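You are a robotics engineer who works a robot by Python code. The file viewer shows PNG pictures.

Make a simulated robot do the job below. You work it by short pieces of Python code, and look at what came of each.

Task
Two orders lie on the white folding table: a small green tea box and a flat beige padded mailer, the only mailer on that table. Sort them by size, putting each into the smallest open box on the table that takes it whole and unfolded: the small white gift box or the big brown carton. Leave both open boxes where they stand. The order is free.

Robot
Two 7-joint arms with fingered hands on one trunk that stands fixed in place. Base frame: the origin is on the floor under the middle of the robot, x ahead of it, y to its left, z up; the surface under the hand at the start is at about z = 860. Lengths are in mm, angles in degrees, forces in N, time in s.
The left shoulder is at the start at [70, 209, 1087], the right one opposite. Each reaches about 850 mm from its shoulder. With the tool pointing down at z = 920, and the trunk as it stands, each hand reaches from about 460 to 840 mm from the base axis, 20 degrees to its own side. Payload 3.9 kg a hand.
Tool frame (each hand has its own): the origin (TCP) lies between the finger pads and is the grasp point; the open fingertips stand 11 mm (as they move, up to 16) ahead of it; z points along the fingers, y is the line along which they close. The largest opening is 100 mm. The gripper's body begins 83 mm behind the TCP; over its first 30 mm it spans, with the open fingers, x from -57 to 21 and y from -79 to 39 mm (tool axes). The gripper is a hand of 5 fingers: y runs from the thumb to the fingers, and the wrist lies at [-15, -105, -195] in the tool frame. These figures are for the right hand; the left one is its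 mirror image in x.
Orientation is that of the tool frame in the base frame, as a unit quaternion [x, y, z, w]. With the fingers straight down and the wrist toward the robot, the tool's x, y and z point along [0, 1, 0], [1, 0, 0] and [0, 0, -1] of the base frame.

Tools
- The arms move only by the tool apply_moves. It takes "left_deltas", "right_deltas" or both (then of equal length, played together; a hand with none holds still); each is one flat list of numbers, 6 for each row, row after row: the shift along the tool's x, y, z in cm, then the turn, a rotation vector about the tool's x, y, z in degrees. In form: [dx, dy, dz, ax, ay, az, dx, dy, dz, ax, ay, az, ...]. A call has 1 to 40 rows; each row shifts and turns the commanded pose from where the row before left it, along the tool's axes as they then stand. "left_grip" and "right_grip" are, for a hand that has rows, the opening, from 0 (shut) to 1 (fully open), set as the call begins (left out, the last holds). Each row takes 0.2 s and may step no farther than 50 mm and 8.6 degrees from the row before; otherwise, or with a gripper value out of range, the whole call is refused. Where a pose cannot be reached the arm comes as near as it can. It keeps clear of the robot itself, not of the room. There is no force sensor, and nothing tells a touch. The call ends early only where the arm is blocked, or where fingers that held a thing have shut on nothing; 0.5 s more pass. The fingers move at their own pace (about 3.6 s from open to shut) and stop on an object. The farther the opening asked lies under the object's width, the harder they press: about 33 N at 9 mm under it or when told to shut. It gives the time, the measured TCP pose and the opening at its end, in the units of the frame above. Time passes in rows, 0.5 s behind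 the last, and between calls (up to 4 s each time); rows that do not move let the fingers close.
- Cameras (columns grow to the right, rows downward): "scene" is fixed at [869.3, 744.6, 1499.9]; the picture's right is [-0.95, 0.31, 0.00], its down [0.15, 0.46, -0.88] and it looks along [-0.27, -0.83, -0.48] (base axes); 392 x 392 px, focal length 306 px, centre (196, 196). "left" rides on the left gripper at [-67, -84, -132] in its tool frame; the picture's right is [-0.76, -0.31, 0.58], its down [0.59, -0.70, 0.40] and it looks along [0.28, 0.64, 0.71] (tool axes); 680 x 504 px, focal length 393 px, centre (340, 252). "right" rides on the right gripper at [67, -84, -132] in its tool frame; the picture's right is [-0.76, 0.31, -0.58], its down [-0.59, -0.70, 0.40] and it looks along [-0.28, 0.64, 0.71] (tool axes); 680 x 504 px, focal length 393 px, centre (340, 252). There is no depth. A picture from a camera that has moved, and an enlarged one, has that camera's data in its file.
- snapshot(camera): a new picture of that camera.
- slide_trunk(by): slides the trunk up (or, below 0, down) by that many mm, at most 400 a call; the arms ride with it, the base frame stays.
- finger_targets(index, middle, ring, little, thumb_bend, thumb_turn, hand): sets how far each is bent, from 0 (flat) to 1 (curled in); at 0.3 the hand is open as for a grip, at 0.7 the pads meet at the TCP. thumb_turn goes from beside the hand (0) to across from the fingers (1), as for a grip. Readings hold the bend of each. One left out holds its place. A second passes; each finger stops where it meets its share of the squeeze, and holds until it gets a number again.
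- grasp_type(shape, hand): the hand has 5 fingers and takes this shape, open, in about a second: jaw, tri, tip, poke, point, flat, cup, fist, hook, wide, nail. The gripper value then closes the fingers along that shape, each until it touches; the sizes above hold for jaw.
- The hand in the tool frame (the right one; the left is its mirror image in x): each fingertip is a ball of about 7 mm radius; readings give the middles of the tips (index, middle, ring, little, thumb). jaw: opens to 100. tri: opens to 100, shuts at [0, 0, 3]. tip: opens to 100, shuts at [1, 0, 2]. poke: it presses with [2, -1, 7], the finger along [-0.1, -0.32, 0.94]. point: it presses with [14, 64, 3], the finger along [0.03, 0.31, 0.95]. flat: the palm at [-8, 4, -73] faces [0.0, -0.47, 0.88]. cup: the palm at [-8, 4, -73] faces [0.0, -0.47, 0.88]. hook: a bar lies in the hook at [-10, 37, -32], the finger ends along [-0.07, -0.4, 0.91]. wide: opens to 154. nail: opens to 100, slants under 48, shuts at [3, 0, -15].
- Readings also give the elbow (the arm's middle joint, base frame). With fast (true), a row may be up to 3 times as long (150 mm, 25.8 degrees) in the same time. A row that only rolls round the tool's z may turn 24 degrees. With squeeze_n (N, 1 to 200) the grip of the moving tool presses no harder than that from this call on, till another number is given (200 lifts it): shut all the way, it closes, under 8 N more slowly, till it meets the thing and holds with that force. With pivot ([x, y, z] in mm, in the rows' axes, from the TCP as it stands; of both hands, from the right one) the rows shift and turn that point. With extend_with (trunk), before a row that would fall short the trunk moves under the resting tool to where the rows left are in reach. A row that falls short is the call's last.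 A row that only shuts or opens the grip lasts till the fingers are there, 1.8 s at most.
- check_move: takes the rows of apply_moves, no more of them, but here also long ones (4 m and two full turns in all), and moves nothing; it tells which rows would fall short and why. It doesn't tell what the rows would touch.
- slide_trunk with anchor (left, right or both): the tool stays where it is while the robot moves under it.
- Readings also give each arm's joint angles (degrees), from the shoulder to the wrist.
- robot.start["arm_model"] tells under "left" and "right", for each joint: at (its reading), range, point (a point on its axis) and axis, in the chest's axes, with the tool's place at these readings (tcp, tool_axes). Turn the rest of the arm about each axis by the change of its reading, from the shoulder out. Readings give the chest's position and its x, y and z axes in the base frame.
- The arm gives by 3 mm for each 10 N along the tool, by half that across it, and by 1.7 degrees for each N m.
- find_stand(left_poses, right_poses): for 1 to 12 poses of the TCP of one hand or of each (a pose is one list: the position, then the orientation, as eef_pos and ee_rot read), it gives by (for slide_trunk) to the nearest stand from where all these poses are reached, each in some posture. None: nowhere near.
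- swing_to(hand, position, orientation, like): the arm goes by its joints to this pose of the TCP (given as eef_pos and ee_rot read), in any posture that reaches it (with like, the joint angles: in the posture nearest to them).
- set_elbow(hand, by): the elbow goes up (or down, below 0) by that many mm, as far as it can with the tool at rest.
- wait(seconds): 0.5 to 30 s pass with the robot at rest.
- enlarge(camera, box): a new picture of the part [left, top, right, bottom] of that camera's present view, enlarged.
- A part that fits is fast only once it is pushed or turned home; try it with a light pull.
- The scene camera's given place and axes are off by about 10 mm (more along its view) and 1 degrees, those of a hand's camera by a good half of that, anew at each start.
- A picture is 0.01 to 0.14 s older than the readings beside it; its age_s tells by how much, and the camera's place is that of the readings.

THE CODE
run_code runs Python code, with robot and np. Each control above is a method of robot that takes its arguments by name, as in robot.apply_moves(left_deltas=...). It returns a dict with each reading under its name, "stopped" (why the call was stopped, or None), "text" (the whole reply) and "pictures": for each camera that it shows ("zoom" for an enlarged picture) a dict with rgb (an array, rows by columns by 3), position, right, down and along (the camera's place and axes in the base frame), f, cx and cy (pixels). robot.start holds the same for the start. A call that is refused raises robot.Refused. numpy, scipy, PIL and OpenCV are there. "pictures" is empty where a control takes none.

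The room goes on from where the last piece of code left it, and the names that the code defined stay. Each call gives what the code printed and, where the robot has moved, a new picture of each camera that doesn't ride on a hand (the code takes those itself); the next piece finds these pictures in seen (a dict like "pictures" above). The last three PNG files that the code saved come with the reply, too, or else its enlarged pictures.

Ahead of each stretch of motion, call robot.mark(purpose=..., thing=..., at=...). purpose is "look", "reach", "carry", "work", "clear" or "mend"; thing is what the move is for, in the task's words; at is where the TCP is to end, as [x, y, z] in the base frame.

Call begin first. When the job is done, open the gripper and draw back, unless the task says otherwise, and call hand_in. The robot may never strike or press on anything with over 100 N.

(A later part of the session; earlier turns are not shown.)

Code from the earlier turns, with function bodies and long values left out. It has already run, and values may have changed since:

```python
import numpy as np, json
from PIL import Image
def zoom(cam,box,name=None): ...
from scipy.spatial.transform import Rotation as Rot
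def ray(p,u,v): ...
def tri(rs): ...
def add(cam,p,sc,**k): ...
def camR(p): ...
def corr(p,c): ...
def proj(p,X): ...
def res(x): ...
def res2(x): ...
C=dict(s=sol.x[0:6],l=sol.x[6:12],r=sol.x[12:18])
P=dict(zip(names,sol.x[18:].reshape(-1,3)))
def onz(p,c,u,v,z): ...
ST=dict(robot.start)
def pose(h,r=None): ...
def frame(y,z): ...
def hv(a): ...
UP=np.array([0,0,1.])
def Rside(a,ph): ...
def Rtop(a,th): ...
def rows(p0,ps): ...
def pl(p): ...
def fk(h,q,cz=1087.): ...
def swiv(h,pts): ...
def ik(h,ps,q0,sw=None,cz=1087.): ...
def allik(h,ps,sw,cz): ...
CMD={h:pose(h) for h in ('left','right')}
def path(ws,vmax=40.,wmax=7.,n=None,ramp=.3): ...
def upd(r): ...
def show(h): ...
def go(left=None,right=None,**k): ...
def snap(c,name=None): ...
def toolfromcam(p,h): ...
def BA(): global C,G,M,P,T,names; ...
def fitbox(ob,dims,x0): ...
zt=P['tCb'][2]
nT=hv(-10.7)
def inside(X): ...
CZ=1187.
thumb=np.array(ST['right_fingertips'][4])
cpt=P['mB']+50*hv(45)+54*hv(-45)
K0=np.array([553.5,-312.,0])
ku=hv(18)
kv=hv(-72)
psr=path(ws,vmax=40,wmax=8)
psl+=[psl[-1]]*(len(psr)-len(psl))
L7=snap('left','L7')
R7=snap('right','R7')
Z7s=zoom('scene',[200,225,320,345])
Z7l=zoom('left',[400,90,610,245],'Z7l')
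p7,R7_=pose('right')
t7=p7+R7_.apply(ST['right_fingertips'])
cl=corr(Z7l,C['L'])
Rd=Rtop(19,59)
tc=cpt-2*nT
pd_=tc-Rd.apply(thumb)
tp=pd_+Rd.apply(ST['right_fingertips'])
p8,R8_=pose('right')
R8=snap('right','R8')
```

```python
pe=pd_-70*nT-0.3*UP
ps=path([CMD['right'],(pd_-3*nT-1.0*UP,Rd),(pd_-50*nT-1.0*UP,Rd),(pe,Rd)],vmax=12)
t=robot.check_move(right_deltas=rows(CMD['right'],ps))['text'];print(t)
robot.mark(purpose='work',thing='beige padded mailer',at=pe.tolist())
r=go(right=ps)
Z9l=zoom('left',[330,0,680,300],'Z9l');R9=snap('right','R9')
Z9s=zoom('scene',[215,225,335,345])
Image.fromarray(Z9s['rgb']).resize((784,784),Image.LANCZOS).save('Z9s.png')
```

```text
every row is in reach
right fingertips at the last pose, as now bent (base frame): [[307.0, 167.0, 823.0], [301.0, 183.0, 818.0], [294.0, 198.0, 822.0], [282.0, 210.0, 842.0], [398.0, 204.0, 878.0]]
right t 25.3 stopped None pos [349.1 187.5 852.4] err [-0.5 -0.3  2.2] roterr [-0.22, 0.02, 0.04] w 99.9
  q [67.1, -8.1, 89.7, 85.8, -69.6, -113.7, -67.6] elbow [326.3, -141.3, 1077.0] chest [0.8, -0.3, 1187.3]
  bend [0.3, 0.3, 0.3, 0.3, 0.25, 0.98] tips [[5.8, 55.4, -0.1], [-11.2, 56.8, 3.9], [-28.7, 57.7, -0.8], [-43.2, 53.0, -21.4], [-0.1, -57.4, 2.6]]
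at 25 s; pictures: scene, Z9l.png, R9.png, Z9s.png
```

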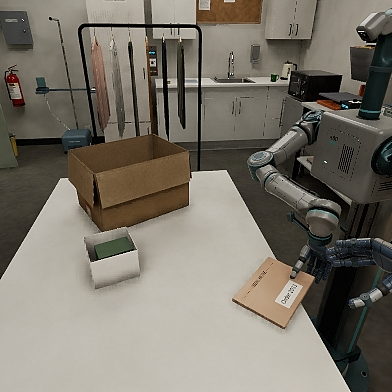

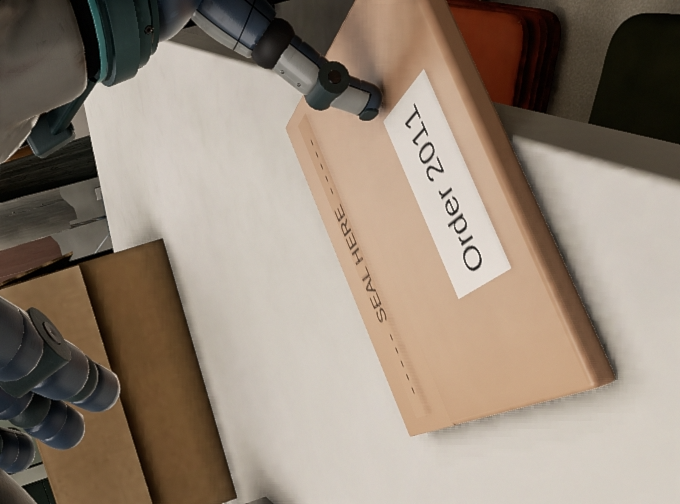

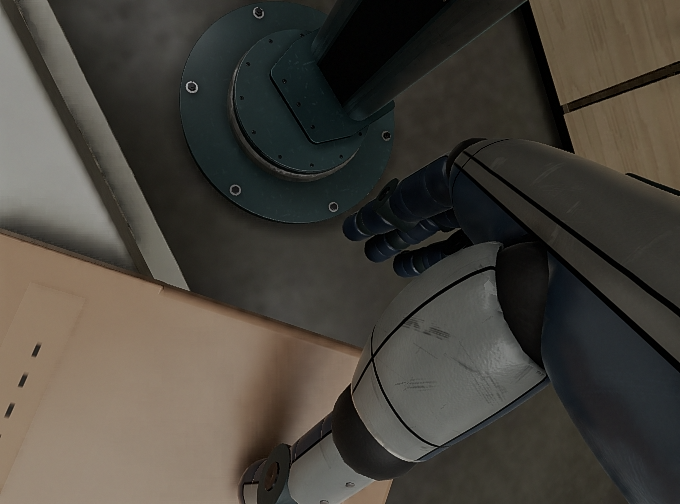

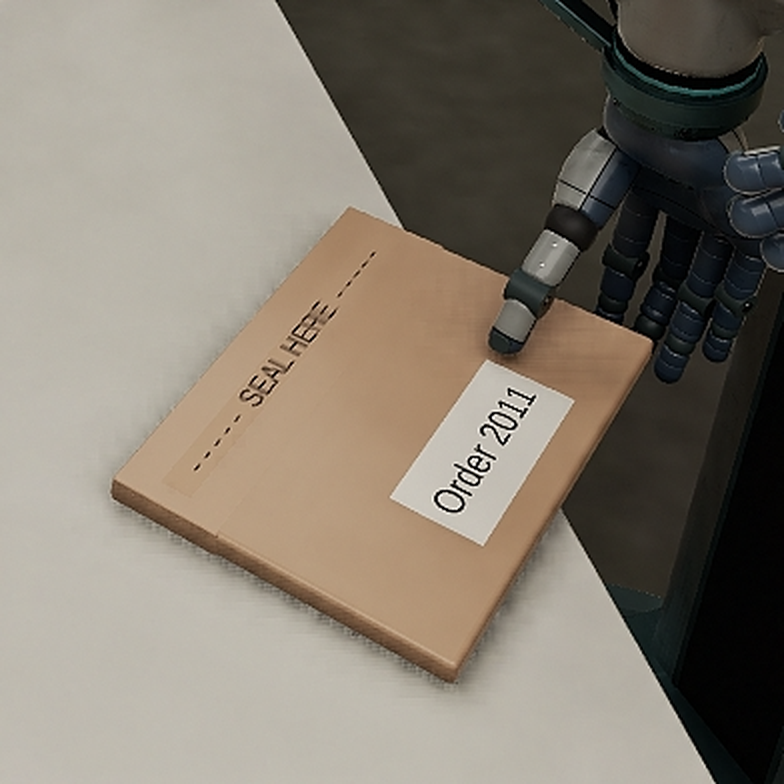

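```python
m={k:onz(Z9s,'s',u/2,v/2,871.2) for k,(u,v) in dict(A=(351,206),B=(654,341),C=(456,667),D=(112,480)).items()}
Mc=np.mean(list(m.values()),0)
d=(m['C']-m['B'])+(m['D']-m['A']);my=np.degrees(np.arctan2(d[1],d[0]))
print(m,Mc,my,'inside',{k:round(float(inside(v)),1) for k,v in m.items()},inside(Mc))
print('edge by right cam',inside(np.array([onz(R9,'R',2,25,zt),onz(R9,'R',150,270,zt)])),'AB',onz(R9,'R',2,232,871.2),onz(R9,'R',360,349,871.2))
for a,b in ((40,42),(36,46),(38,40)):
    gp=m['B']+a*hv(my)+b*hv(my-90);gp[2]=865.5
    dd=Mc-gp;print(a,b,gp,inside(gp),np.linalg.norm(dd[:2]),np.degrees(np.arctan2(dd[1],dd[0])))
gp=m['B']+38*hv(my)+42*hv(my-90);gp[2]=865.5
shut=np.array([[6,13,2],[-11,13,4],[-27,14,0],[-43,15,-12],[0,-14,3.]])
for yaw,th in ((20,12),(20,8),(25,10),(15,12)):
    Rq=Rtop(yaw,th);ps=path([CMD['right'],(gp,Rq)],vmax=15,wmax=7)
    print(yaw,th,inside(gp+Rq.apply(shut)),gp+Rq.apply([-15,-105,-195]),robot.check_move(right_deltas=rows(CMD['right'],ps))['text'])
```

```text
{'A': array([411.8,  97.1, 871.2]), 'B': array([330.1, 221.5, 871.2]), 'C': array([511. , 343.3, 871.2]), 'D': array([595.5, 220.7, 871.2])} [462.1 220.7 871.2] 33.945458782697976 inside {'A': 26.4, 'B': -77.0, 'C': 78.2, 'D': 184.0} 52.91513876251131
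edge by right cam [ 4.2 -1.8] AB [411.2 100.8 871.2] [348.4 193.7 871.2]
40 42 [386.7 209.  865.5] -18.984612538041944 76.25577321099739 8.765339053590509
36 46 [385.7 203.5 865.5] -19.020815594057886 78.35474357782371 12.659797750078301
38 40 [384.  209.6 865.5] -21.812868372857213 78.92248022973124 8.06909782731884
20 12 [-18.  -25.  -36.7 -55.1 -15.4] [ 221.2  164.2 1008.7] every row is in reach
right fingertips at the last pose, as now bent (base frame): [[376.0, 198.0, 813.0], [373.0, 215.0, 810.0], [364.0, 230.0, 811.0], [340.0, 237.0, 819.0], [399.0, 213.0, 923.0]]
20 8 [-17.2 -24.2 -35.9 -54.4 -16.2] [212.2 161.  996.6] every row is in reach
right fingertips at the last pose, as now bent (base frame): [[380.0, 200.0, 812.0], [377.0, 217.0, 809.0], [368.0, 231.0, 810.0], [343.0, 239.0, 817.0], [395.0, 212.0, 923.0]]
25 10 [-17.1 -25.5 -38.1 -57.2 -16. ] [ 221.2  148.1 1002.8] every row is in reach
right fingertips at the last pose, as now bent (base frame): [[379.0, 198.0, 812.0], [375.0, 215.0, 810.0], [364.0, 229.0, 810.0], [339.0, 234.0, 818.0], [396.0, 213.0, 923.0]]
15 12 [-18.5 -24.1 -34.7 -52.4 -15.1] [ 218.   178.7 1008.7] every row is in reach
right fingertips at the last pose, as now bent (base frame): [[375.0, 199.0, 813.0], [374.0, 216.0, 810.0], [366.0, 231.0, 811.0], [343.0, 241.0, 819.0], [399.0, 211.0, 923.0]]
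at 25 s; pictures: scene
```

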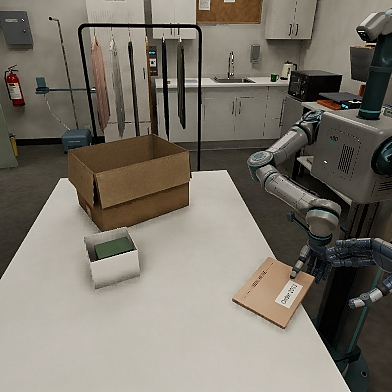

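```python
gp=m['B']+39*hv(my)+38*hv(my-90);gp[2]=865.5
Rq=Rtop(19,10)
ps=path([CMD['right'],(gp,Rq)],vmax=15,wmax=7.5)
for p_,R_ in ps[::2]:
    tp=p_+R_.apply(ST['right_fingertips']);print(tp[:,2],inside(tp))
t=robot.check_move(right_deltas=rows(CMD['right'],ps))['text'];print(t)
if t.startswith('every'):
    robot.mark(purpose='reach',thing='beige padded mailer',at=gp.tolist())
    r=go(right=ps)
    Z10l=zoom('left',[300,0,600,222],'Z10l');R10=snap('right','R10')
    Z10s=zoom('scene',[225,215,355,345])
    Image.fromarray(Z10s['rgb']).resize((784,784),Image.LANCZOS).save('Z10s.png')
```

```text
[821.1 817.  820.5 840.4 878.9] [ -88.7  -96.3 -107.8 -121.1   -7.5]
[816.8 812.9 815.8 834.4 889.5] [ -78.5  -85.6  -97.5 -113.5   -6.5]
[812.2 808.8 810.7 826.3 903.7] [-61.5 -67.7 -80.2 -99.8  -7. ]
[810.4 807.6 808.4 820.1 915.1] [-42.8 -48.4 -61.1 -83.7  -9.2]
[810.8 808.7 808.7 817.3 920.9] [-29.7 -35.  -47.8 -71.7 -11.4]
every row is in reach
right fingertips at the last pose, as now bent (base frame): [[376.0, 203.0, 812.0], [374.0, 220.0, 809.0], [365.0, 235.0, 810.0], [341.0, 243.0, 818.0], [395.0, 216.0, 923.0]]
right t 27.8 stopped None pos [383.3 212.6 866.9] err [-0.4  0.8  1.4] roterr [-0.09, -0.18, 0.14] w 99.9
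  q [67.9, -7.9, 71.4, 101.3, -124.6, -105.2, -46.1] elbow [326.9, -142.0, 1072.7] chest [1.2, -0.4, 1187.7]
  bend [0.3, 0.3, 0.3, 0.3, 0.26, 0.98] tips [[5.8, 55.4, -0.1], [-11.2, 56.8, 3.9], [-28.7, 57.7, -0.8], [-42.5, 54.2, -21.0], [-0.1, -57.4, 2.6]]
at 28 s; pictures: scene, Z10l.png, R10.png, Z10s.png
```

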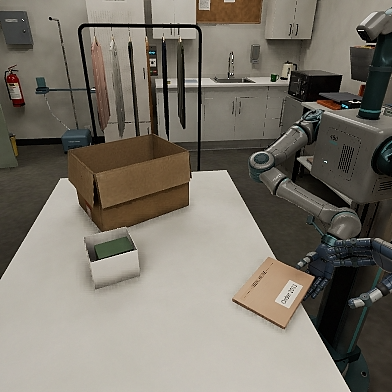

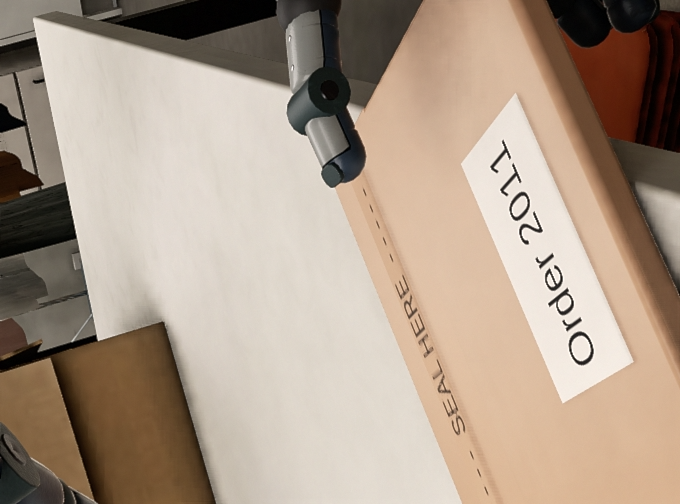

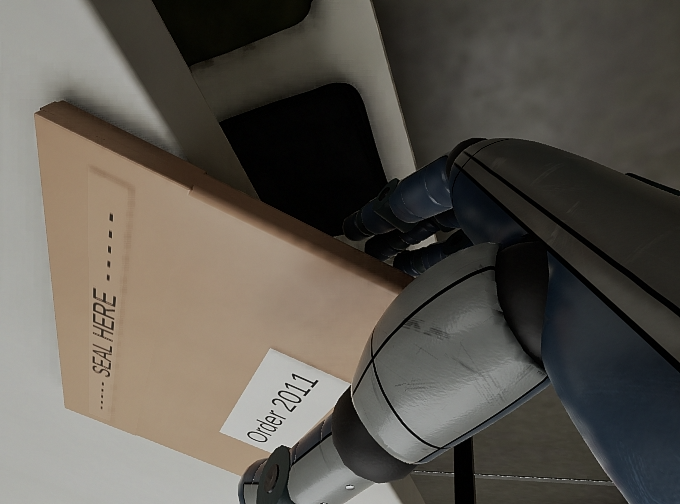

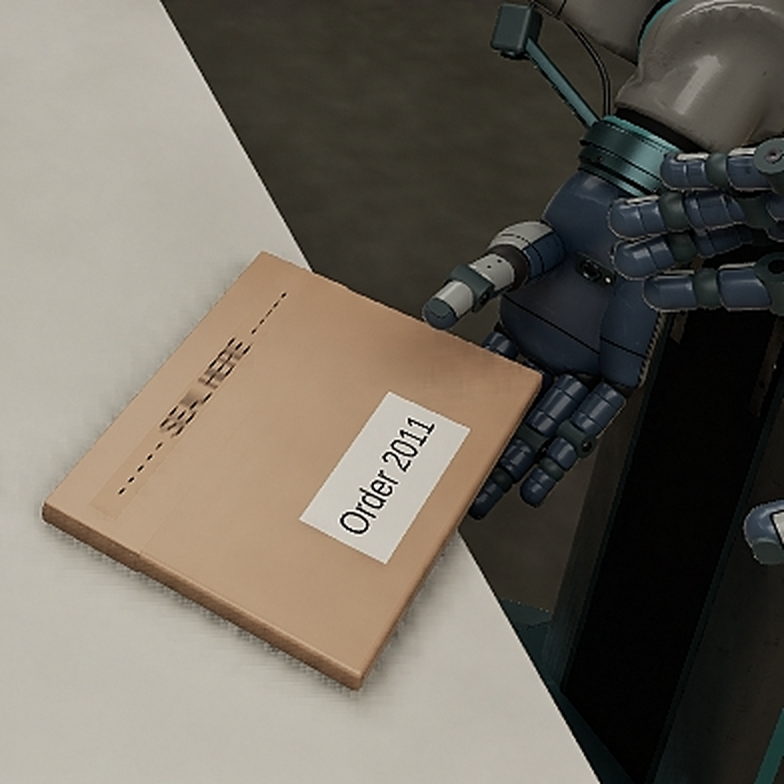

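```python
r=go(right=[CMD['right']],right_grip=0.0,squeeze_n=28)
Z11l=zoom('left',[300,0,680,282],'Z11l');R11=snap('right','R11')
Z11s=zoom('scene',[225,215,355,345])
Image.fromarray(Z11s['rgb']).resize((784,784),Image.LANCZOS).save('Z11s.png')
```

```text
right t 32.1 stopped None pos [383.  212.6 867. ] err [-0.7  0.8  1.5] roterr [-0.17, -0.43, 0.04] w 0.0
  q [67.9, -8.0, 71.3, 101.2, -124.6, -105.5, -45.9] elbow [326.9, -142.0, 1072.7] chest [0.9, -0.2, 1187.7]
  bend [0.7, 0.7, 0.7, 0.72, 0.65, 1.0] tips [[8.3, 6.0, 1.4], [-13.4, 5.3, 4.1], [-27.1, 5.8, 1.1], [-42.2, 5.5, -12.2], [0.9, -13.2, 2.7]]
at 32 s; pictures: scene, Z11l.png, R11.png, Z11s.png
```

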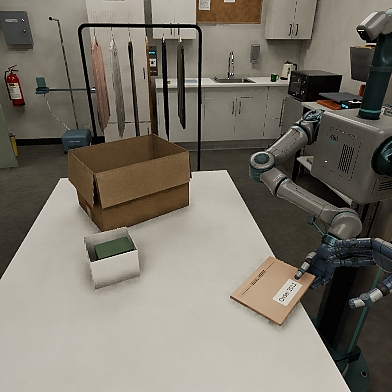

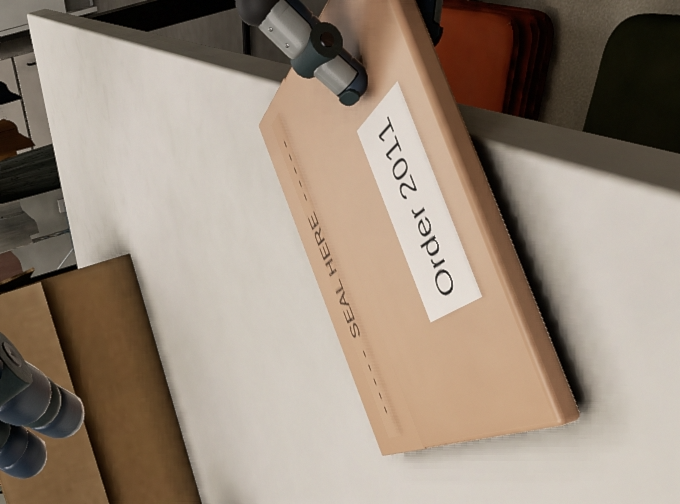

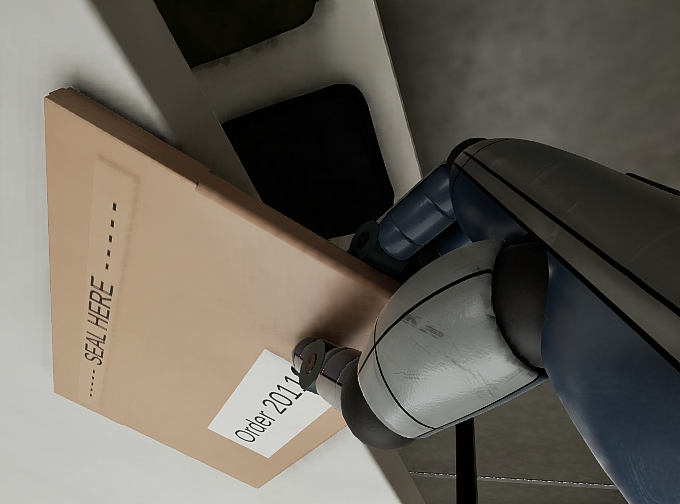

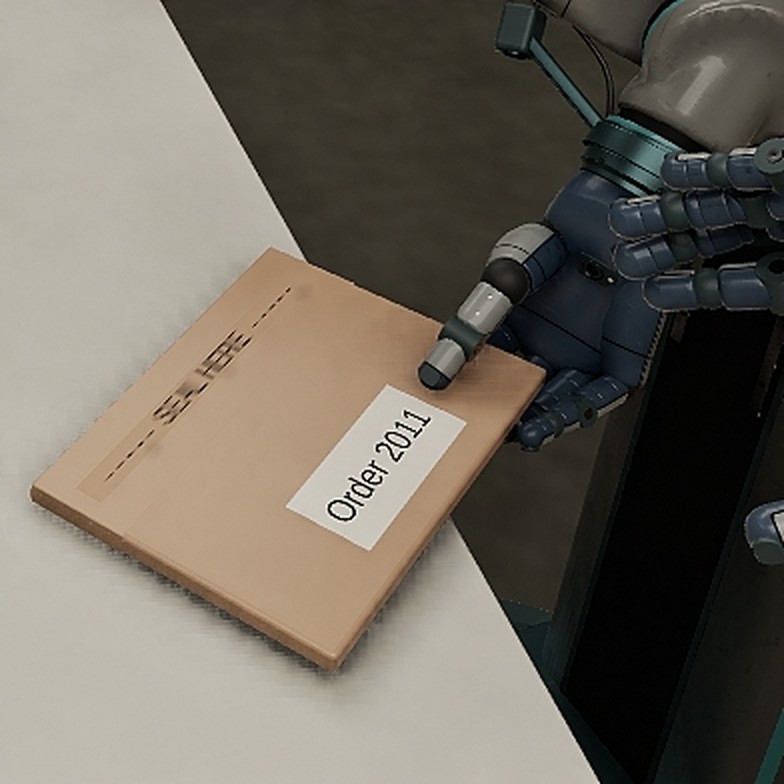

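```python
goal=K0+175*ku+90*kv;goal[2]=975
robot.mark(purpose='carry',thing='beige padded mailer',at=goal.tolist())
ps=path([CMD['right'],(gp+[1,0,32],Rq),(gp+[28,-12,75],Rq)],vmax=12)
r=go(right=ps)
Z12l=snap('left','Z12l');R12=snap('right','R12')
Z12s=zoom('scene',[210,200,340,330])
Image.fromarray(Z12s['rgb']).resize((784,784),Image.LANCZOS).save('Z12s.png')
```

```text
right t 34.8 stopped None pos [409.7 200.6 943. ] err [-2.   0.8  2.5] roterr [-0.18, -0.03, 0.07] w 2.2
  q [73.3, -3.0, 81.5, 107.7, -115.2, -110.7, -50.6] elbow [339.9, -164.6, 1100.2] chest [-0.2, 0.3, 1187.2]
  bend [0.7, 0.71, 0.72, 0.72, 0.66, 1.0] tips [[6.2, 9.2, 1.8], [-9.9, 4.7, 3.5], [-28.1, 1.6, 0.1], [-42.2, 5.5, -12.2], [3.5, -11.7, 2.5]]
at 35 s; pictures: scene, Z12l.png, R12.png, Z12s.png
```

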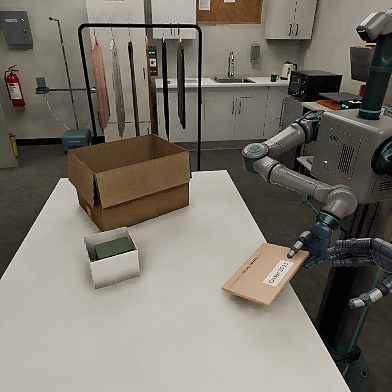

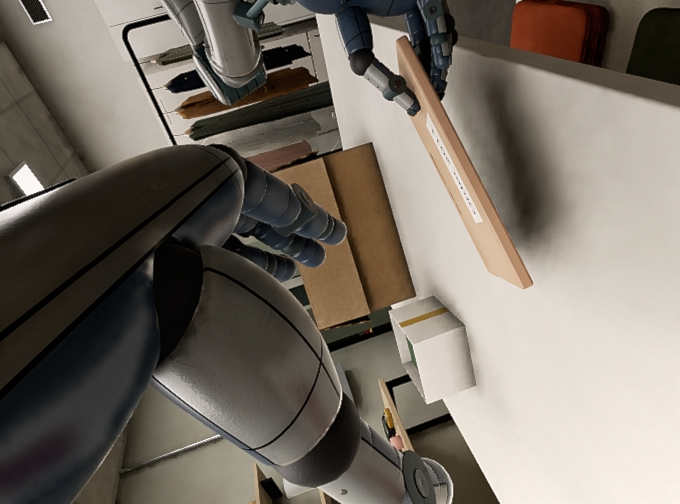

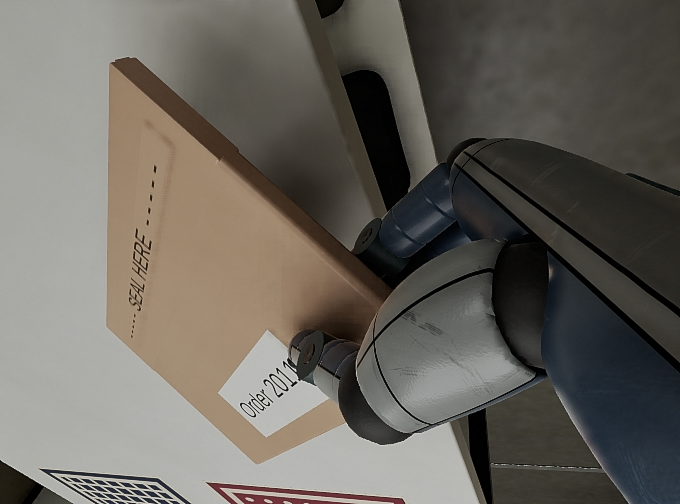

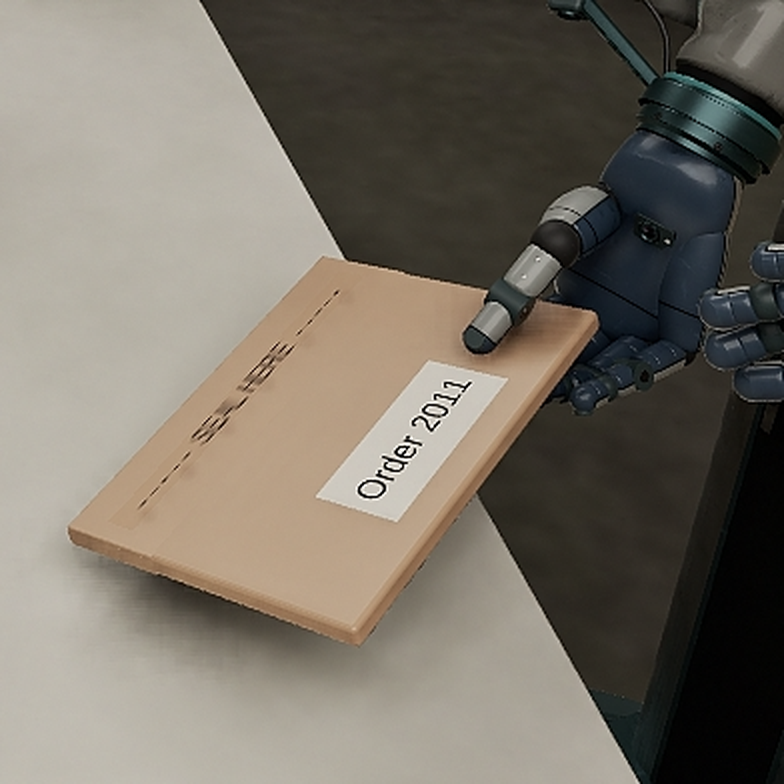

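```python
md=np.array([219.5,148.5,12.])
cs,cl,cr=corr(Z12s,C['s']),corr(Z12l,C['L']),corr(R12,C['R'])
sg=dict(A=(-1,-1,1),B=(-1,1,1),C=(1,1,1),D=(1,-1,1))
ob=[(cs,sg['A'],324/2,255/2),(cs,sg['B'],598/2,312/2),(cs,sg['C'],355/2,629/2),(cs,sg['D'],67/2,528/2),
(cr,sg['A'],109,63),(cr,sg['D'],106,326),(cr,sg['C'],256,465),(cl,sg['B'],396,39),(cl,sg['C'],524,290),(cl,sg['D'],489,272)]
x,e=fitbox(ob,md,np.r_[485,205,925,30,5,10]);print(x,e)
p12=CMD['right'][0]+[-1,.5,1.5];R12_=CMD['right'][1]
Rm=Rot.from_euler('ZYX',x[3:],degrees=True)
mt=R12_.inv().apply(x[:3]-p12);mR=R12_.inv()*Rm;print(mt,'tcp in mailer',Rm.inv().apply(p12-x[:3]))
mpts=np.array([[a,b,c] for a in np.linspace(-1,1,7) for b in np.linspace(-1,1,5) for c in (-1,1)])*md/2
mcorn=np.array([[-1,-1,-1],[-1,1,-1],[1,1,-1],[1,-1,-1]])*md/2
print('carton corners seen by left cam',onz(Z12l,'L',371,142,zt),onz(Z12l,'L',415,295,zt))
def kc(X): X=np.array(X)-K0;return np.stack([X@ku,X@kv,X[...,2]],-1)
for myaw in (10,18):
  for tilt in (28,34,40):
    for roll in (0,10):
        Rmm=Rot.from_euler('ZYX',[myaw,tilt,roll],degrees=True);Rt=Rmm*mR.inv()
        pp=K0+172*ku+85*kv
        cc=Rt.apply(mt+mR.apply(mcorn));pp[2]=864-cc[:,2].min()
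        for sw in (70,):
            q,e,pts=ik('right',(pp,Rt),np.array([100,35,50,50,-40,-75,-150.]),sw,CZ)
            print(myaw,tilt,roll,round(e,1),round(swiv('right',pts)),q.round(0),'z',pp[2].round(),'wrist',kc(pts[5]).round(0),'cam',kc(pp+Rt.apply([67,-84,-132])).round(0),kc(pp+cc).round(0).tolist())
```

```text
[488.2 201.1 922.1  30.3   7.5  16.6] 2.257797475690728
[24.5  6.8 75.9] tcp in mailer [-69.4  39.9  -0.5]
carton corners seen by left cam [ 555.6 -321.3  858.9] [ 907.5 -207.7  858.9]
10 28 0 0.0 70 [  99.   42.   64.   68.  -86.  -67. -138.] z 953.0 wrist [  67.  -10. 1124.] cam [  93.   90. 1104.] [[118.0, 193.0, 967.0], [139.0, 46.0, 967.0], [331.0, 73.0, 864.0], [310.0, 220.0, 864.0]]
10 28 10 0.0 70 [ 101.   42.   64.   64.  -74.  -68. -140.] z 970.0 wrist [  70.    9. 1152.] cam [  89.  106. 1117.] [[109.0, 189.0, 967.0], [142.0, 46.0, 990.0], [334.0, 73.0, 887.0], [301.0, 216.0, 864.0]]
10 34 0 0.0 70 [ 100.   38.   65.   62.  -76.  -75. -143.] z 969.0 wrist [  85.   -7. 1151.] cam [ 109.   93. 1127.] [[120.0, 193.0, 987.0], [141.0, 46.0, 987.0], [321.0, 71.0, 864.0], [300.0, 218.0, 864.0]]
10 34 10 0.0 70 [ 102.   37.   65.   57.  -65.  -78. -143.] z 985.0 wrist [  89.   11. 1178.] cam [ 105.  109. 1140.] [[109.0, 189.0, 987.0], [144.0, 46.0, 1008.0], [324.0, 71.0, 885.0], [290.0, 214.0, 864.0]]
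10 40 0 0.0 70 [ 100.   33.   66.   53.  -68.  -85. -147.] z 983.0 wrist [ 104.   -4. 1175.] cam [ 126.   95. 1147.] [[122.0, 193.0, 1005.0], [143.0, 46.0, 1005.0], [309.0, 70.0, 864.0], [288.0, 217.0, 864.0]]
10 40 10 0.0 70 [ 101.   31.   66.   46.  -58.  -88. -145.] z 999.0 wrist [ 110.   14. 1200.] cam [ 121.  111. 1159.] [[110.0, 189.0, 1005.0], [147.0, 46.0, 1025.0], [313.0, 70.0, 884.0], [276.0, 212.0, 864.0]]
18 28 0 0.0 70 [  99.   45.   63.   69.  -84.  -62. -150.] z 953.0 wrist [  55.    6. 1124.] cam [  95.  101. 1104.] [[134.0, 199.0, 967.0], [134.0, 51.0, 967.0], [328.0, 51.0, 864.0], [328.0, 199.0, 864.0]]
18 28 10 0.0 70 [ 102.   44.   63.   65.  -71.  -65. -151.] z 970.0 wrist [  60.   24. 1152.] cam [  93.  118. 1117.] [[124.0, 196.0, 967.0], [137.0, 50.0, 990.0], [330.0, 50.0, 887.0], [318.0, 196.0, 864.0]]
18 34 0 0.0 70 [ 101.   41.   64.   64.  -76.  -71. -153.] z 969.0 wrist [  73.    6. 1151.] cam [ 111.  101. 1127.] [[135.0, 199.0, 987.0], [135.0, 51.0, 987.0], [317.0, 51.0, 864.0], [317.0, 199.0, 864.0]]
18 34 10 0.0 70 [ 102.   39.   64.   58.  -64.  -75. -153.] z 985.0 wrist [  80.   24. 1178.] cam [ 109.  118. 1140.] [[124.0, 196.0, 987.0], [139.0, 50.0, 1008.0], [321.0, 50.0, 885.0], [306.0, 196.0, 864.0]]
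18 40 0 0.0 70 [ 101.   36.   65.   57.  -69.  -81. -156.] z 983.0 wrist [  93.    6. 1175.] cam [ 128.  101. 1147.] [[138.0, 199.0, 1005.0], [138.0, 51.0, 1005.0], [306.0, 51.0, 864.0], [306.0, 199.0, 864.0]]
18 40 10 0.0 70 [ 102.   34.   66.   49.  -57.  -85. -155.] z 999.0 wrist [ 101.   24. 1200.] cam [ 125.  118. 1159.] [[125.0, 196.0, 1005.0], [141.0, 50.0, 1025.0], [310.0, 50.0, 884.0], [293.0, 196.0, 864.0]]
at 35 s; pictures: none, as the robot has not moved
```

```python
KL,KW,KH=368.,270.,1100.
walls=[((0,-6,859),(KL,8,KH)),((0,KW-6,859),(KL,KW+6,KH)),((-3,0,859),(5,KW,KH)),((KL-6,0,859),(KL,KW,KH)),((0,-25,980),(KL,0,1060)),((-25,0,980),(0,KW,1060))]
def wd(X):
    k=kc(X);return np.min([np.linalg.norm(np.maximum(0,np.maximum(np.array(a)-k,k-np.array(b))),axis=-1) for a,b in walls],0)
ax7=np.array([0,.6,.8]);e2=np.array([0,.8,-.6]);W0=np.array([-15,-105,-195.])
sph=[(W0,62),(np.array([72,-95,-145.]),28)]
for a in np.linspace(0,2*np.pi,10)[:-1]:
    for dd in (50,75): sph.append((W0+dd*ax7+32*(np.cos(a)*np.array([1,0,0])+np.sin(a)*e2),14))
for xx in (-42,-15,10):
    for yy,zz in ((-35,-112),(-5,-96),(25,-80)): sph.append((np.array([xx,yy,zz]),17))
    for yy,zz in ((48,-42),(57,0)): sph.append((np.array([xx,yy,zz]),11))
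SP=np.array([a for a,b in sph]);SR=np.array([b for a,b in sph])
def clear(ps,pts):
    pp,Rt=ps
    h=(wd(pp+Rt.apply(SP))-SR).min()
    fa=(wd(np.array([pts[5]+(pts[4]-pts[5])*u for u in np.linspace(0,1.4,12)]))-52).min()
    dense=np.array([[a,b,c] for a in np.linspace(-1,1,12) for b in np.linspace(-1,1,9) for c in (-1,1)])*md/2
    mm=wd(pp+Rt.apply(mt+mR.apply(dense))).min()
    return h,fa,mm
def place(myaw,tilt,roll,mu=28,mv=26):
    Rt=Rot.from_euler('ZYX',[myaw,tilt,roll],degrees=True)*mR.inv()
    cc=Rt.apply(mt+mR.apply(mpts))
    pp=K0+(KL-6-mu-(cc@ku).max())*ku+(KW-6-mv-(cc@kv).max())*kv;pp[2]=864-cc[:,2].min()
    return pp,Rt
for myaw in (18,23):
  for tilt in (28,32,36):
    for roll in (4,9,14):
        ps_=place(myaw,tilt,roll)
        q,e,pts=ik('right',ps_,np.array([100,35,50,50,-40,-75,-150.]),75,CZ)
        print(myaw,tilt,roll,round(e,1),q.round(0),kc(ps_[0]).round(),'wrist',kc(pts[5]).round(0),np.round(clear(ps_,pts)))
```

```text
18 28 4 0.0 [  95.   45.   71.   60.  -78.  -64. -159.] [172. 124. 960.] wrist [  57.   51. 1136.] [-6. -5. 26.]
18 28 9 0.0 [  96.   44.   71.   58.  -72.  -66. -159.] [170. 124. 969.] wrist [  58.   61. 1150.] [10.  8. 26.]
18 28 14 0.0 [  97.   44.   71.   55.  -65.  -69. -159.] [169. 126. 977.] wrist [  59.   72. 1163.] [21. 19. 26.]
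18 32 4 0.0 [  96.   40.   72.   53.  -73.  -71. -161.] [177. 124. 970.] wrist [  75.   51. 1154.] [ 7. 12. 26.]
18 32 9 0.0 [  97.   39.   72.   50.  -67.  -73. -161.] [176. 124. 979.] wrist [  77.   61. 1167.] [22. 24. 26.]
18 32 14 0.0 [  97.   38.   72.   46.  -61.  -76. -161.] [174. 126. 987.] wrist [  78.   72. 1180.] [31. 35. 26.]
18 36 4 0.0 [  95.   35.   73.   44.  -68.  -77. -164.] [184. 124. 980.] wrist [  95.   51. 1170.] [17. 28. 26.]
18 36 9 0.0 [  96.   33.   73.   40.  -63.  -80. -164.] [182. 124. 988.] wrist [  96.   61. 1183.] [26. 39. 26.]
18 36 14 0.0 [  96.   31.   73.   34.  -57.  -84. -163.] [181. 126. 996.] wrist [  98.   72. 1195.] [34. 48. 26.]
23 28 4 0.0 [  96.   47.   70.   62.  -77.  -62. -165.] [167. 121. 960.] wrist [  46.   59. 1136.] [-8. -8. 26.]
23 28 9 0.0 [  96.   45.   71.   57.  -69.  -65. -166.] [172. 121. 969.] wrist [  55.   68. 1150.] [ 8.  7. 26.]
23 28 14 0.0 [  97.   43.   71.   53.  -63.  -68. -167.] [172. 122. 977.] wrist [  58.   78. 1163.] [20. 19. 26.]
23 32 4 0.0 [  96.   43.   71.   56.  -72.  -69. -167.] [173. 121. 970.] wrist [  65.   58. 1154.] [11. 11. 26.]
23 32 9 0.0 [  96.   40.   72.   49.  -65.  -72. -168.] [179. 121. 979.] wrist [  74.   67. 1167.] [27. 24. 26.]
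23 32 14 0.0 [  97.   38.   72.   45.  -59.  -75. -168.] [178. 122. 987.] wrist [  77.   77. 1180.] [35. 35. 26.]
23 36 4 0.0 [  96.   37.   72.   47.  -68.  -76. -169.] [181. 121. 980.] wrist [  85.   57. 1170.] [22. 29. 26.]
23 36 9 0.0 [  96.   33.   73.   39.  -61.  -79. -170.] [186. 121. 988.] wrist [  95.   66. 1183.] [29. 39. 26.]
23 36 14 0.0 [  96.   31.   73.   33.  -55.  -83. -170.] [184. 122. 996.] wrist [  97.   76. 1195.] [37. 48. 26.]
at 35 s; pictures: none, as the robot has not moved
```

```python
def Rmail(a,t,r): return Rot.from_euler('ZYX',[a,t,r],degrees=True)*mR.inv()
def kp(u,v,z): p=K0+u*ku+v*kv;p[2]=z;return p
fin=place(19,32,8)
above=(kp(135,112,1195),Rmail(19,16,10))
ps=path([CMD['right'],(np.array([490,70,1115.]),Rmail(27,11,14)),(np.array([600,-150,1205.]),Rmail(23,13,12)),above],vmax=34,wmax=4)
ps2=path([above,(kp(165,120,1090),Rmail(19,29,8)),fin],vmax=22,wmax=4)
q=np.array(ST['right_joint angles'])
for i,p_ in enumerate(ps+ps2):
    q,e,pts=ik('right',p_,q,None,CZ)
    if i%3==0 or i==len(ps+ps2)-1: print(i,p_[0].round(),round(e,1),round(swiv('right',pts)),q.round(),np.round(clear(p_,pts)))
t=robot.check_move(right_deltas=rows(CMD['right'],(ps+ps2[1::2]+[fin])))['text'];print(len(ps),t)
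if t.startswith('every'):
    robot.mark(purpose='carry',thing='beige padded mailer',at=fin[0].tolist())
    r=go(right=ps)
    R13=snap('right','R13')
    Z13s=zoom('scene',[55,50,245,240])
    Image.fromarray(Z13s['rgb']).resize((784,784),Image.LANCZOS).save('Z13s.png')
```

```text
0 [413. 198. 945.] 0.0 101 [  74.   -2.   82.  108. -115. -111.  -51.] [413. 184. 389.]
3 [ 436.  163. 1010.] 0.0 99 [  79.    4.   90.  114. -103. -117.  -53.] [382. 163. 345.]
6 [ 469.  107. 1083.] 0.0 98 [  85.   14.  100.  119.  -90. -121.  -59.] [346. 149. 282.]
9 [ 508.   36. 1138.] 0.0 99 [  88.   26.  108.  120.  -81. -122.  -69.] [297. 154. 212.]
12 [ 548.  -44. 1180.] 0.0 103 [  88.   37.  116.  118.  -75. -121.  -82.] [217. 179. 148.]
15 [ 590. -129. 1204.] 0.0 108 [  85.   46.  123.  113.  -74. -119.  -97.] [140. 194.  72.]
18 [ 634. -217. 1205.] 0.0 113 [  81.   52.  129.  104.  -77. -114. -114.] [ 57. 186.  39.]
21 [ 679. -304. 1202.] 0.0 118 [  80.   53.  132.   90.  -80. -110. -131.] [ 31. 174.  53.]
24 [ 714. -372. 1196.] 0.0 123 [  81.   51.  133.   75.  -84. -106. -145.] [ 61. 165.  54.]
27 [ 721. -377. 1182.] 0.0 123 [  81.   49.  133.   72.  -85. -106. -147.] [ 62. 154.  42.]
30 [ 739. -376. 1128.] 0.0 122 [  80.   44.  130.   64.  -89. -106. -150.] [ 48. 114.  33.]
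33 [ 751. -375. 1068.] 0.0 120 [  78.   40.  127.   57.  -92. -103. -154.] [38. 71. 28.]
36 [ 758. -375. 1007.] 0.0 118 [  74.   38.  125.   53.  -96.  -96. -158.] [27. 24. 26.]
39 [ 760. -375.  977.] 0.0 117 [  72.   37.  124.   51.  -98.  -92. -160.] [21.  0. 26.]
26 every row is in reach
right fingertips at the last pose, as now bent (base frame): [[758.0, -382.0, 971.0], [758.0, -366.0, 970.0], [753.0, -348.0, 972.0], [738.0, -336.0, 972.0], [768.0, -374.0, 988.0]]
right t 40.5 stopped None pos [ 715.4 -375.2 1196.3] err [-1.1  1.6  1.3] roterr [0.19, 0.06, 0.0] w 2.2
  q [88.7, 53.7, 120.7, 73.3, -80.0, -99.7, -146.6] elbow [259.7, -426.4, 1196.2] chest [-0.1, 0.3, 1187.1]
  bend [0.69, 0.71, 0.73, 0.72, 0.66, 1.0] tips [[2.1, 9.5, 2.5], [-13.8, 4.0, 2.5], [-25.9, -1.3, -1.6], [-42.2, 5.5, -12.2], [0.5, -12.3, 3.3]]
at 40 s; pictures: scene, R13.png, Z13s.png
```

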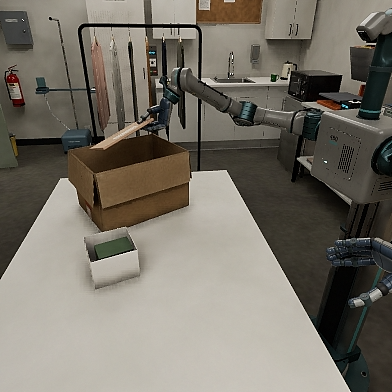

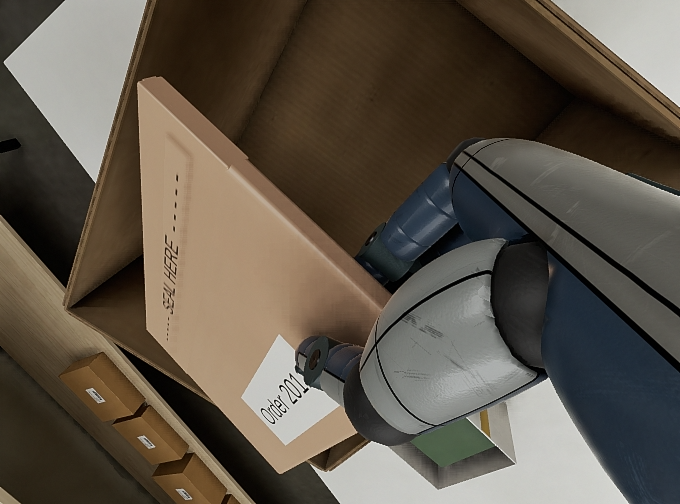

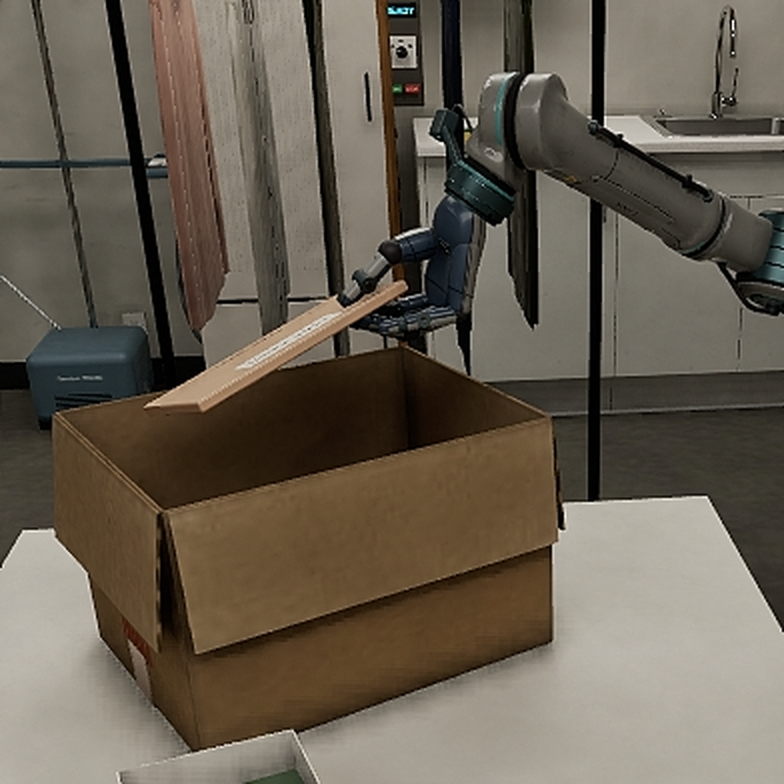

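```python
cs,cr=corr(Z13s,C['s']),corr(R13,C['R'])
print('far right',kc(tri([ray(cr,66,307),ray(cs,55/2,414/2)])),'far left',kc(tri([ray(cr,326,468),ray(cs,162/2,513/2)])))
print('rim',kc([onz(R13,'R',u,v,1099) for u,v in ((152,0),(545,0),(679,124))]),'floor',kc([onz(R13,'R',u,v,863) for u,v in ((574,98),(300,0))]))
ob=[(cs,sg['B'],402/2,280/2),(cs,sg['C'],197/2,403/2),(cs,sg['D'],143/2,407/2),(cr,sg['A'],137,82),(cr,sg['D'],146,329),(cr,sg['C'],279,475)]
x0=np.r_[above[0]+above[1].apply(mt),19,16,10]
x,e=fitbox(ob,md,x0);print(x0,x,e)
p13=CMD['right'][0]+[-.5,1,1];Rm=Rot.from_euler('ZYX',x[3:],degrees=True)
mt=CMD['right'][1].inv().apply(x[:3]-p13);mR=CMD['right'][1].inv()*Rm;print('tcp in mailer',Rm.inv().apply(p13-x[:3]),kc(x[:3]+Rm.apply(mcorn)))
qn=np.array(ST['right_joint angles']);print('swivel',swiv('right',fk('right',qn,CZ)[2]))
for a,t_,r_ in ((19,32,8),(19,35,10),(21,36,10),(19,38,12)):
    f_=place(a,t_,r_)
    for sw in (80,105):
        q,e,pts=ik('right',f_,qn,sw,CZ);print(a,t_,r_,sw,round(e,1),q.round(),kc(f_[0]).round(),kc(pts[5]).round(),np.round(clear(f_,pts)))
```

```text
far right [ 368.5  279.5 1097. ] far left [ 367.9    0.6 1097.7]
rim [[  98.7  280.2 1099. ]
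 [  -4.4  116.4 1099. ]
 [  -0.7   31.4 1099. ]] floor [[  2.9   2.5 863. ]
 [ 83.  282.9 863. ]]
[ 790.7 -392.9 1169.6   19.    16.    10. ] [ 790.7 -384.7 1163.5   24.7   17.    18.3] 1.97873250972269
tcp in mailer [-70.9  41.1  -0.7] [[  98.5  223.8 1168. ]
 [  95.7   82.1 1212.5]
 [ 304.1   57.8 1148.2]
 [ 306.9  199.4 1103.7]]
swivel 114.09763536291047
19 32 8 80 0.0 [  93.   43.   78.   60.  -86.  -73. -152.] [175. 122. 978.] [  70.   31. 1151.] [-7.  3. 26.]
19 32 8 105 0.0 [  75.   42.  111.   60. -101.  -86. -153.] [175. 122. 978.] [  70.   31. 1151.] [-7. -5. 26.]
19 35 10 80 0.0 [  94.   39.   78.   53.  -80.  -78. -154.] [179. 123. 988.] [  85.   34. 1169.] [ 4. 22. 26.]
19 35 10 105 0.0 [  79.   38.  109.   53.  -97.  -90. -153.] [179. 123. 988.] [  85.   34. 1169.] [ 4. 10. 26.]
21 36 10 80 0.0 [  94.   38.   78.   51.  -78.  -79. -157.] [182. 121. 991.] [  88.   36. 1173.] [ 8. 26. 26.]
21 36 10 105 0.0 [  80.   37.  109.   51.  -96.  -90. -157.] [182. 121. 991.] [  88.   36. 1173.] [ 8. 14. 26.]
19 38 12 80 0.0 [  95.   34.   78.   45.  -74.  -83. -156.] [184. 123. 998.] [ 101.   38. 1186.] [11. 39. 26.]
19 38 12 105 0.0 [  83.   33.  108.   45.  -93.  -94. -155.] [184. 123. 998.] [ 101.   38. 1186.] [11. 24. 26.]
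at 40 s; pictures: none, as the robot has not moved
```

```python
KW=281.;KH=1099.
walls=[((0,-3,859),(KL,5,KH)),((0,KW-5,859),(KL,KW+3,KH)),((-4,0,859),(4,KW,KH)),((KL-5,0,859),(KL,KW,KH)),((0,-25,980),(KL,0,1060)),((-25,0,980),(0,KW,1060))]
for a,t_,r_ in ((21,33,14),(23,33,18),(23,35,14),(23,35,18),(23,37,16),(25,35,20)):
    f_=place(a,t_,r_,mu=24,mv=26)
    for sw in (80,115):
        q,e,pts=ik('right',f_,qn,sw,CZ);print(a,t_,r_,sw,round(e,1),q.round(),kc(f_[0]).round(),kc(pts[5]).round(),np.round(clear(f_,pts)))
    print('    ',kc(f_[0]+f_[1].apply(mt+mR.apply(mcorn))).round().tolist())
```

```text
21 33 14 80 0.0 [  94.   39.   78.   50.  -76.  -75. -158.] [180. 133. 990.] [  81.   55. 1172.] [25. 29. 25.]
21 33 14 115 0.0 [  75.   37.  121.   50. -100.  -91. -158.] [180. 133. 990.] [  81.   55. 1172.] [25.  9. 25.]
     [[136.0, 246.0, 984.0], [148.0, 102.0, 1014.0], [332.0, 92.0, 894.0], [320.0, 237.0, 864.0]]
23 33 18 80 0.0 [  95.   38.   78.   46.  -70.  -77. -161.] [181. 133. 996.] [  82.   66. 1183.] [35. 38. 25.]
23 33 18 115 0.0 [  77.   36.  121.   46.  -96.  -92. -159.] [181. 133. 996.] [  82.   66. 1183.] [35. 20. 25.]
     [[136.0, 246.0, 984.0], [148.0, 103.0, 1022.0], [331.0, 87.0, 902.0], [319.0, 230.0, 864.0]]
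23 35 14 80 0.0 [  94.   37.   78.   45.  -73.  -78. -162.] [185. 132. 995.] [  89.   57. 1180.] [30. 36. 25.]
23 35 14 115 0.0 [  77.   34.  120.   45.  -99.  -93. -161.] [185. 132. 995.] [  89.   57. 1180.] [30. 16. 25.]
     [[144.0, 247.0, 990.0], [152.0, 101.0, 1019.0], [331.0, 86.0, 893.0], [323.0, 231.0, 864.0]]
23 35 18 80 0.0 [  95.   35.   78.   41.  -68.  -80. -162.] [ 184.  133. 1001.] [  91.   65. 1191.] [36. 44. 25.]
23 35 18 115 0.0 [  79.   33.  119.   41.  -95.  -94. -160.] [ 184.  133. 1001.] [  91.   65. 1191.] [36. 25. 25.]
     [[138.0, 246.0, 990.0], [152.0, 103.0, 1027.0], [331.0, 87.0, 902.0], [317.0, 230.0, 864.0]]
23 37 16 80 0.0 [  95.   32.   78.   38.  -69.  -82. -164.] [ 188.  133. 1002.] [ 100.   60. 1193.] [34. 46. 25.]
23 37 16 115 0.0 [  81.   30.  118.   38.  -96.  -95. -162.] [ 188.  133. 1002.] [ 100.   60. 1193.] [34. 27. 25.]
     [[144.0, 246.0, 996.0], [156.0, 102.0, 1029.0], [331.0, 87.0, 897.0], [319.0, 231.0, 864.0]]
25 35 20 80 0.0 [  95.   34.   78.   38.  -65.  -81. -165.] [ 185.  133. 1004.] [  92.   71. 1196.] [41. 49. 25.]
25 35 20 115 0.0 [  81.   32.  119.   38.  -93.  -94. -163.] [ 185.  133. 1004.] [  92.   71. 1196.] [41. 30. 25.]
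     [[141.0, 246.0, 990.0], [153.0, 104.0, 1032.0], [331.0, 82.0, 906.0], [319.0, 224.0, 864.0]]
at 40 s; pictures: none, as the robot has not moved
```

```python
fin=place(22,35,15,mu=24,mv=26);fin=(fin[0]-3*UP,fin[1])
ps2=path([CMD['right'],(kp(166,127,1110),Rmail(23,30,16)),fin],vmax=22,wmax=4)
q=qn.copy()
for i,p_ in enumerate(ps2):
    q,e,pts=ik('right',p_,q,None,CZ);print(i,kc(p_[0]).round(),round(swiv('right',pts)),np.round(clear(p_,pts)),end=' | ')
t=robot.check_move(right_deltas=rows(CMD['right'],ps2))['text'];print(t)
if t.startswith('every'):
    robot.mark(purpose='carry',thing='beige padded mailer',at=fin[0].tolist())
    r=go(right=ps2)
    R14=snap('right','R14')
    Z14s=zoom('scene',[55,70,235,250])
    Image.fromarray(Z14s['rgb']).resize((784,784),Image.LANCZOS).save('Z14s.png')
```

```text
0 [ 136.  113. 1192.] 114 [ 68. 172.  52.] | 1 [ 141.  115. 1183.] 114 [ 67. 164.  49.] | 2 [ 147.  118. 1167.] 113 [ 65. 152.  46.] | 3 [ 155.  122. 1147.] 113 [ 64. 137.  41.] | 4 [ 161.  125. 1128.] 112 [ 57. 122.  37.] | 5 [ 167.  127. 1107.] 111 [ 53. 108.  33.] | 6 [ 171.  129. 1087.] 111 [51. 92. 31.] | 7 [ 175.  130. 1066.] 110 [46. 76. 29.] | 8 [ 179.  131. 1046.] 109 [43. 60. 27.] | 9 [ 181.  132. 1025.] 108 [39. 44. 25.] | 10 [ 183.  133. 1007.] 108 [33. 31. 25.] | 11 [184. 133. 997.] 108 [30. 23. 25.] | 12 [184. 133. 993.] 107 [30. 21. 25.] | every row is in reach
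right fingertips at the last pose, as now bent (base frame): [[767.0, -386.0, 987.0], [767.0, -369.0, 986.0], [763.0, -356.0, 990.0], [749.0, -343.0, 986.0], [778.0, -377.0, 1002.0]]
right t 43.6 stopped None pos [ 769.8 -381.1  992.8] err [ 0.3  0.5 -0.4] roterr [0.21, -0.28, -0.19] w 0.0
  q [80.4, 35.3, 111.6, 44.8, -93.1, -89.9, -159.3] elbow [321.7, -354.3, 1158.8] chest [0.3, -0.5, 1188.8]
  bend [0.7, 0.71, 0.73, 0.72, 0.65, 1.0] tips [[6.5, 7.1, 2.2], [-10.4, 4.3, 2.8], [-27.1, 1.6, -1.8], [-42.2, 5.5, -12.2], [-0.1, -13.1, 3.5]]
at 44 s; pictures: scene, R14.png, Z14s.png
```

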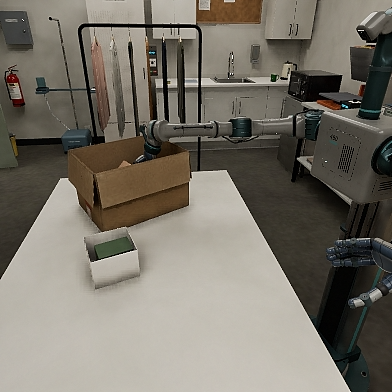

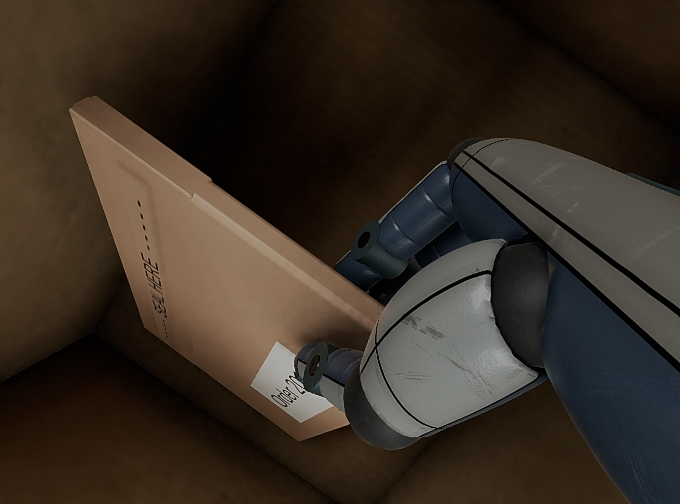

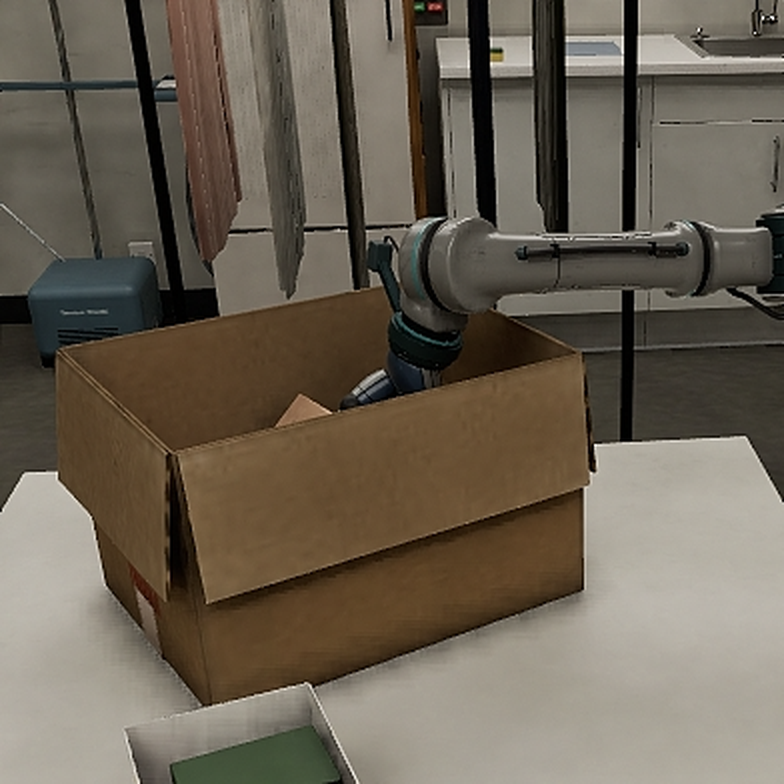

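```python
Wp=fin[0]+fin[1].apply(W0)
def swing(a,dz,du=0):
    Q=Rot.from_rotvec(-kv*np.radians(a))*fin[1]
    return (Wp+dz*UP+du*ku-Q.apply(W0),Q)
ps3=path([CMD['right'],swing(0,-8)],n=5)+path([swing(0,-8),swing(8,-9),swing(16,-8)],vmax=10,wmax=3)
q=np.array(ST['right_joint angles'])
for i,p_ in enumerate(ps3):
    q,e,pts=ik('right',p_,q,None,CZ)
    if i%2: print(i,kc(p_[0]+p_[1].apply([-11,57,4])).round(),q.round(),np.round(clear(p_,pts))[:2])
ok=min(clear(ps3[-1],pts)[:2])>8 and kc(ps3[-1][0])[0]<150
t=robot.check_move(right_deltas=rows(CMD['right'],ps3))['text'];print(t,ok)
if t.startswith('every') and ok:
    robot.mark(purpose='clear',thing='beige padded mailer',at=ps3[-1][0].tolist())
    r=go(right=ps3,right_grip=1.0)
    R15=snap('right','R15')
```

```text
1 [155. 132. 940.] [  80.   35.  111.   44.  -93.  -90. -160.] [29. 18.]
3 [155. 132. 935.] [  80.   35.  111.   44.  -93.  -89. -160.] [27. 14.]
5 [153. 132. 934.] [  80.   35.  111.   44.  -93.  -90. -160.] [26. 14.]
7 [139. 132. 930.] [  80.   35.  111.   44.  -92.  -94. -159.] [26. 13.]
9 [116. 132. 927.] [  80.   35.  110.   44.  -89. -100. -157.] [26. 14.]
11 [ 95. 132. 926.] [  80.   35.  110.   44.  -87. -106. -156.] [26. 14.]
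13 [ 87. 132. 926.] [  81.   35.  110.   44.  -86. -109. -155.] [27. 15.]
every row is in reach
right fingertips at the last pose, as now bent (base frame): [[715.0, -407.0, 964.0], [713.0, -390.0, 960.0], [708.0, -373.0, 961.0], [694.0, -361.0, 962.0], [728.0, -392.0, 974.0]] True
right t 47.7 stopped None pos [ 717.2 -399.8  968.4] err [ 0.1 -1.2  1.8] roterr [0.05, -0.33, -0.09] w 99.6
  q [80.7, 35.9, 109.4, 45.2, -85.6, -108.8, -154.4] elbow [318.4, -353.8, 1155.5] chest [-0.3, 0.3, 1185.8]
  bend [0.3, 0.3, 0.29, 0.3, 0.28, 0.98] tips [[6.5, 56.7, -0.6], [-10.1, 57.4, 4.1], [-27.2, 57.8, 0.2], [-43.4, 52.5, -21.3], [-0.5, -58.2, 3.0]]
at 48 s; pictures: scene, R15.png
```

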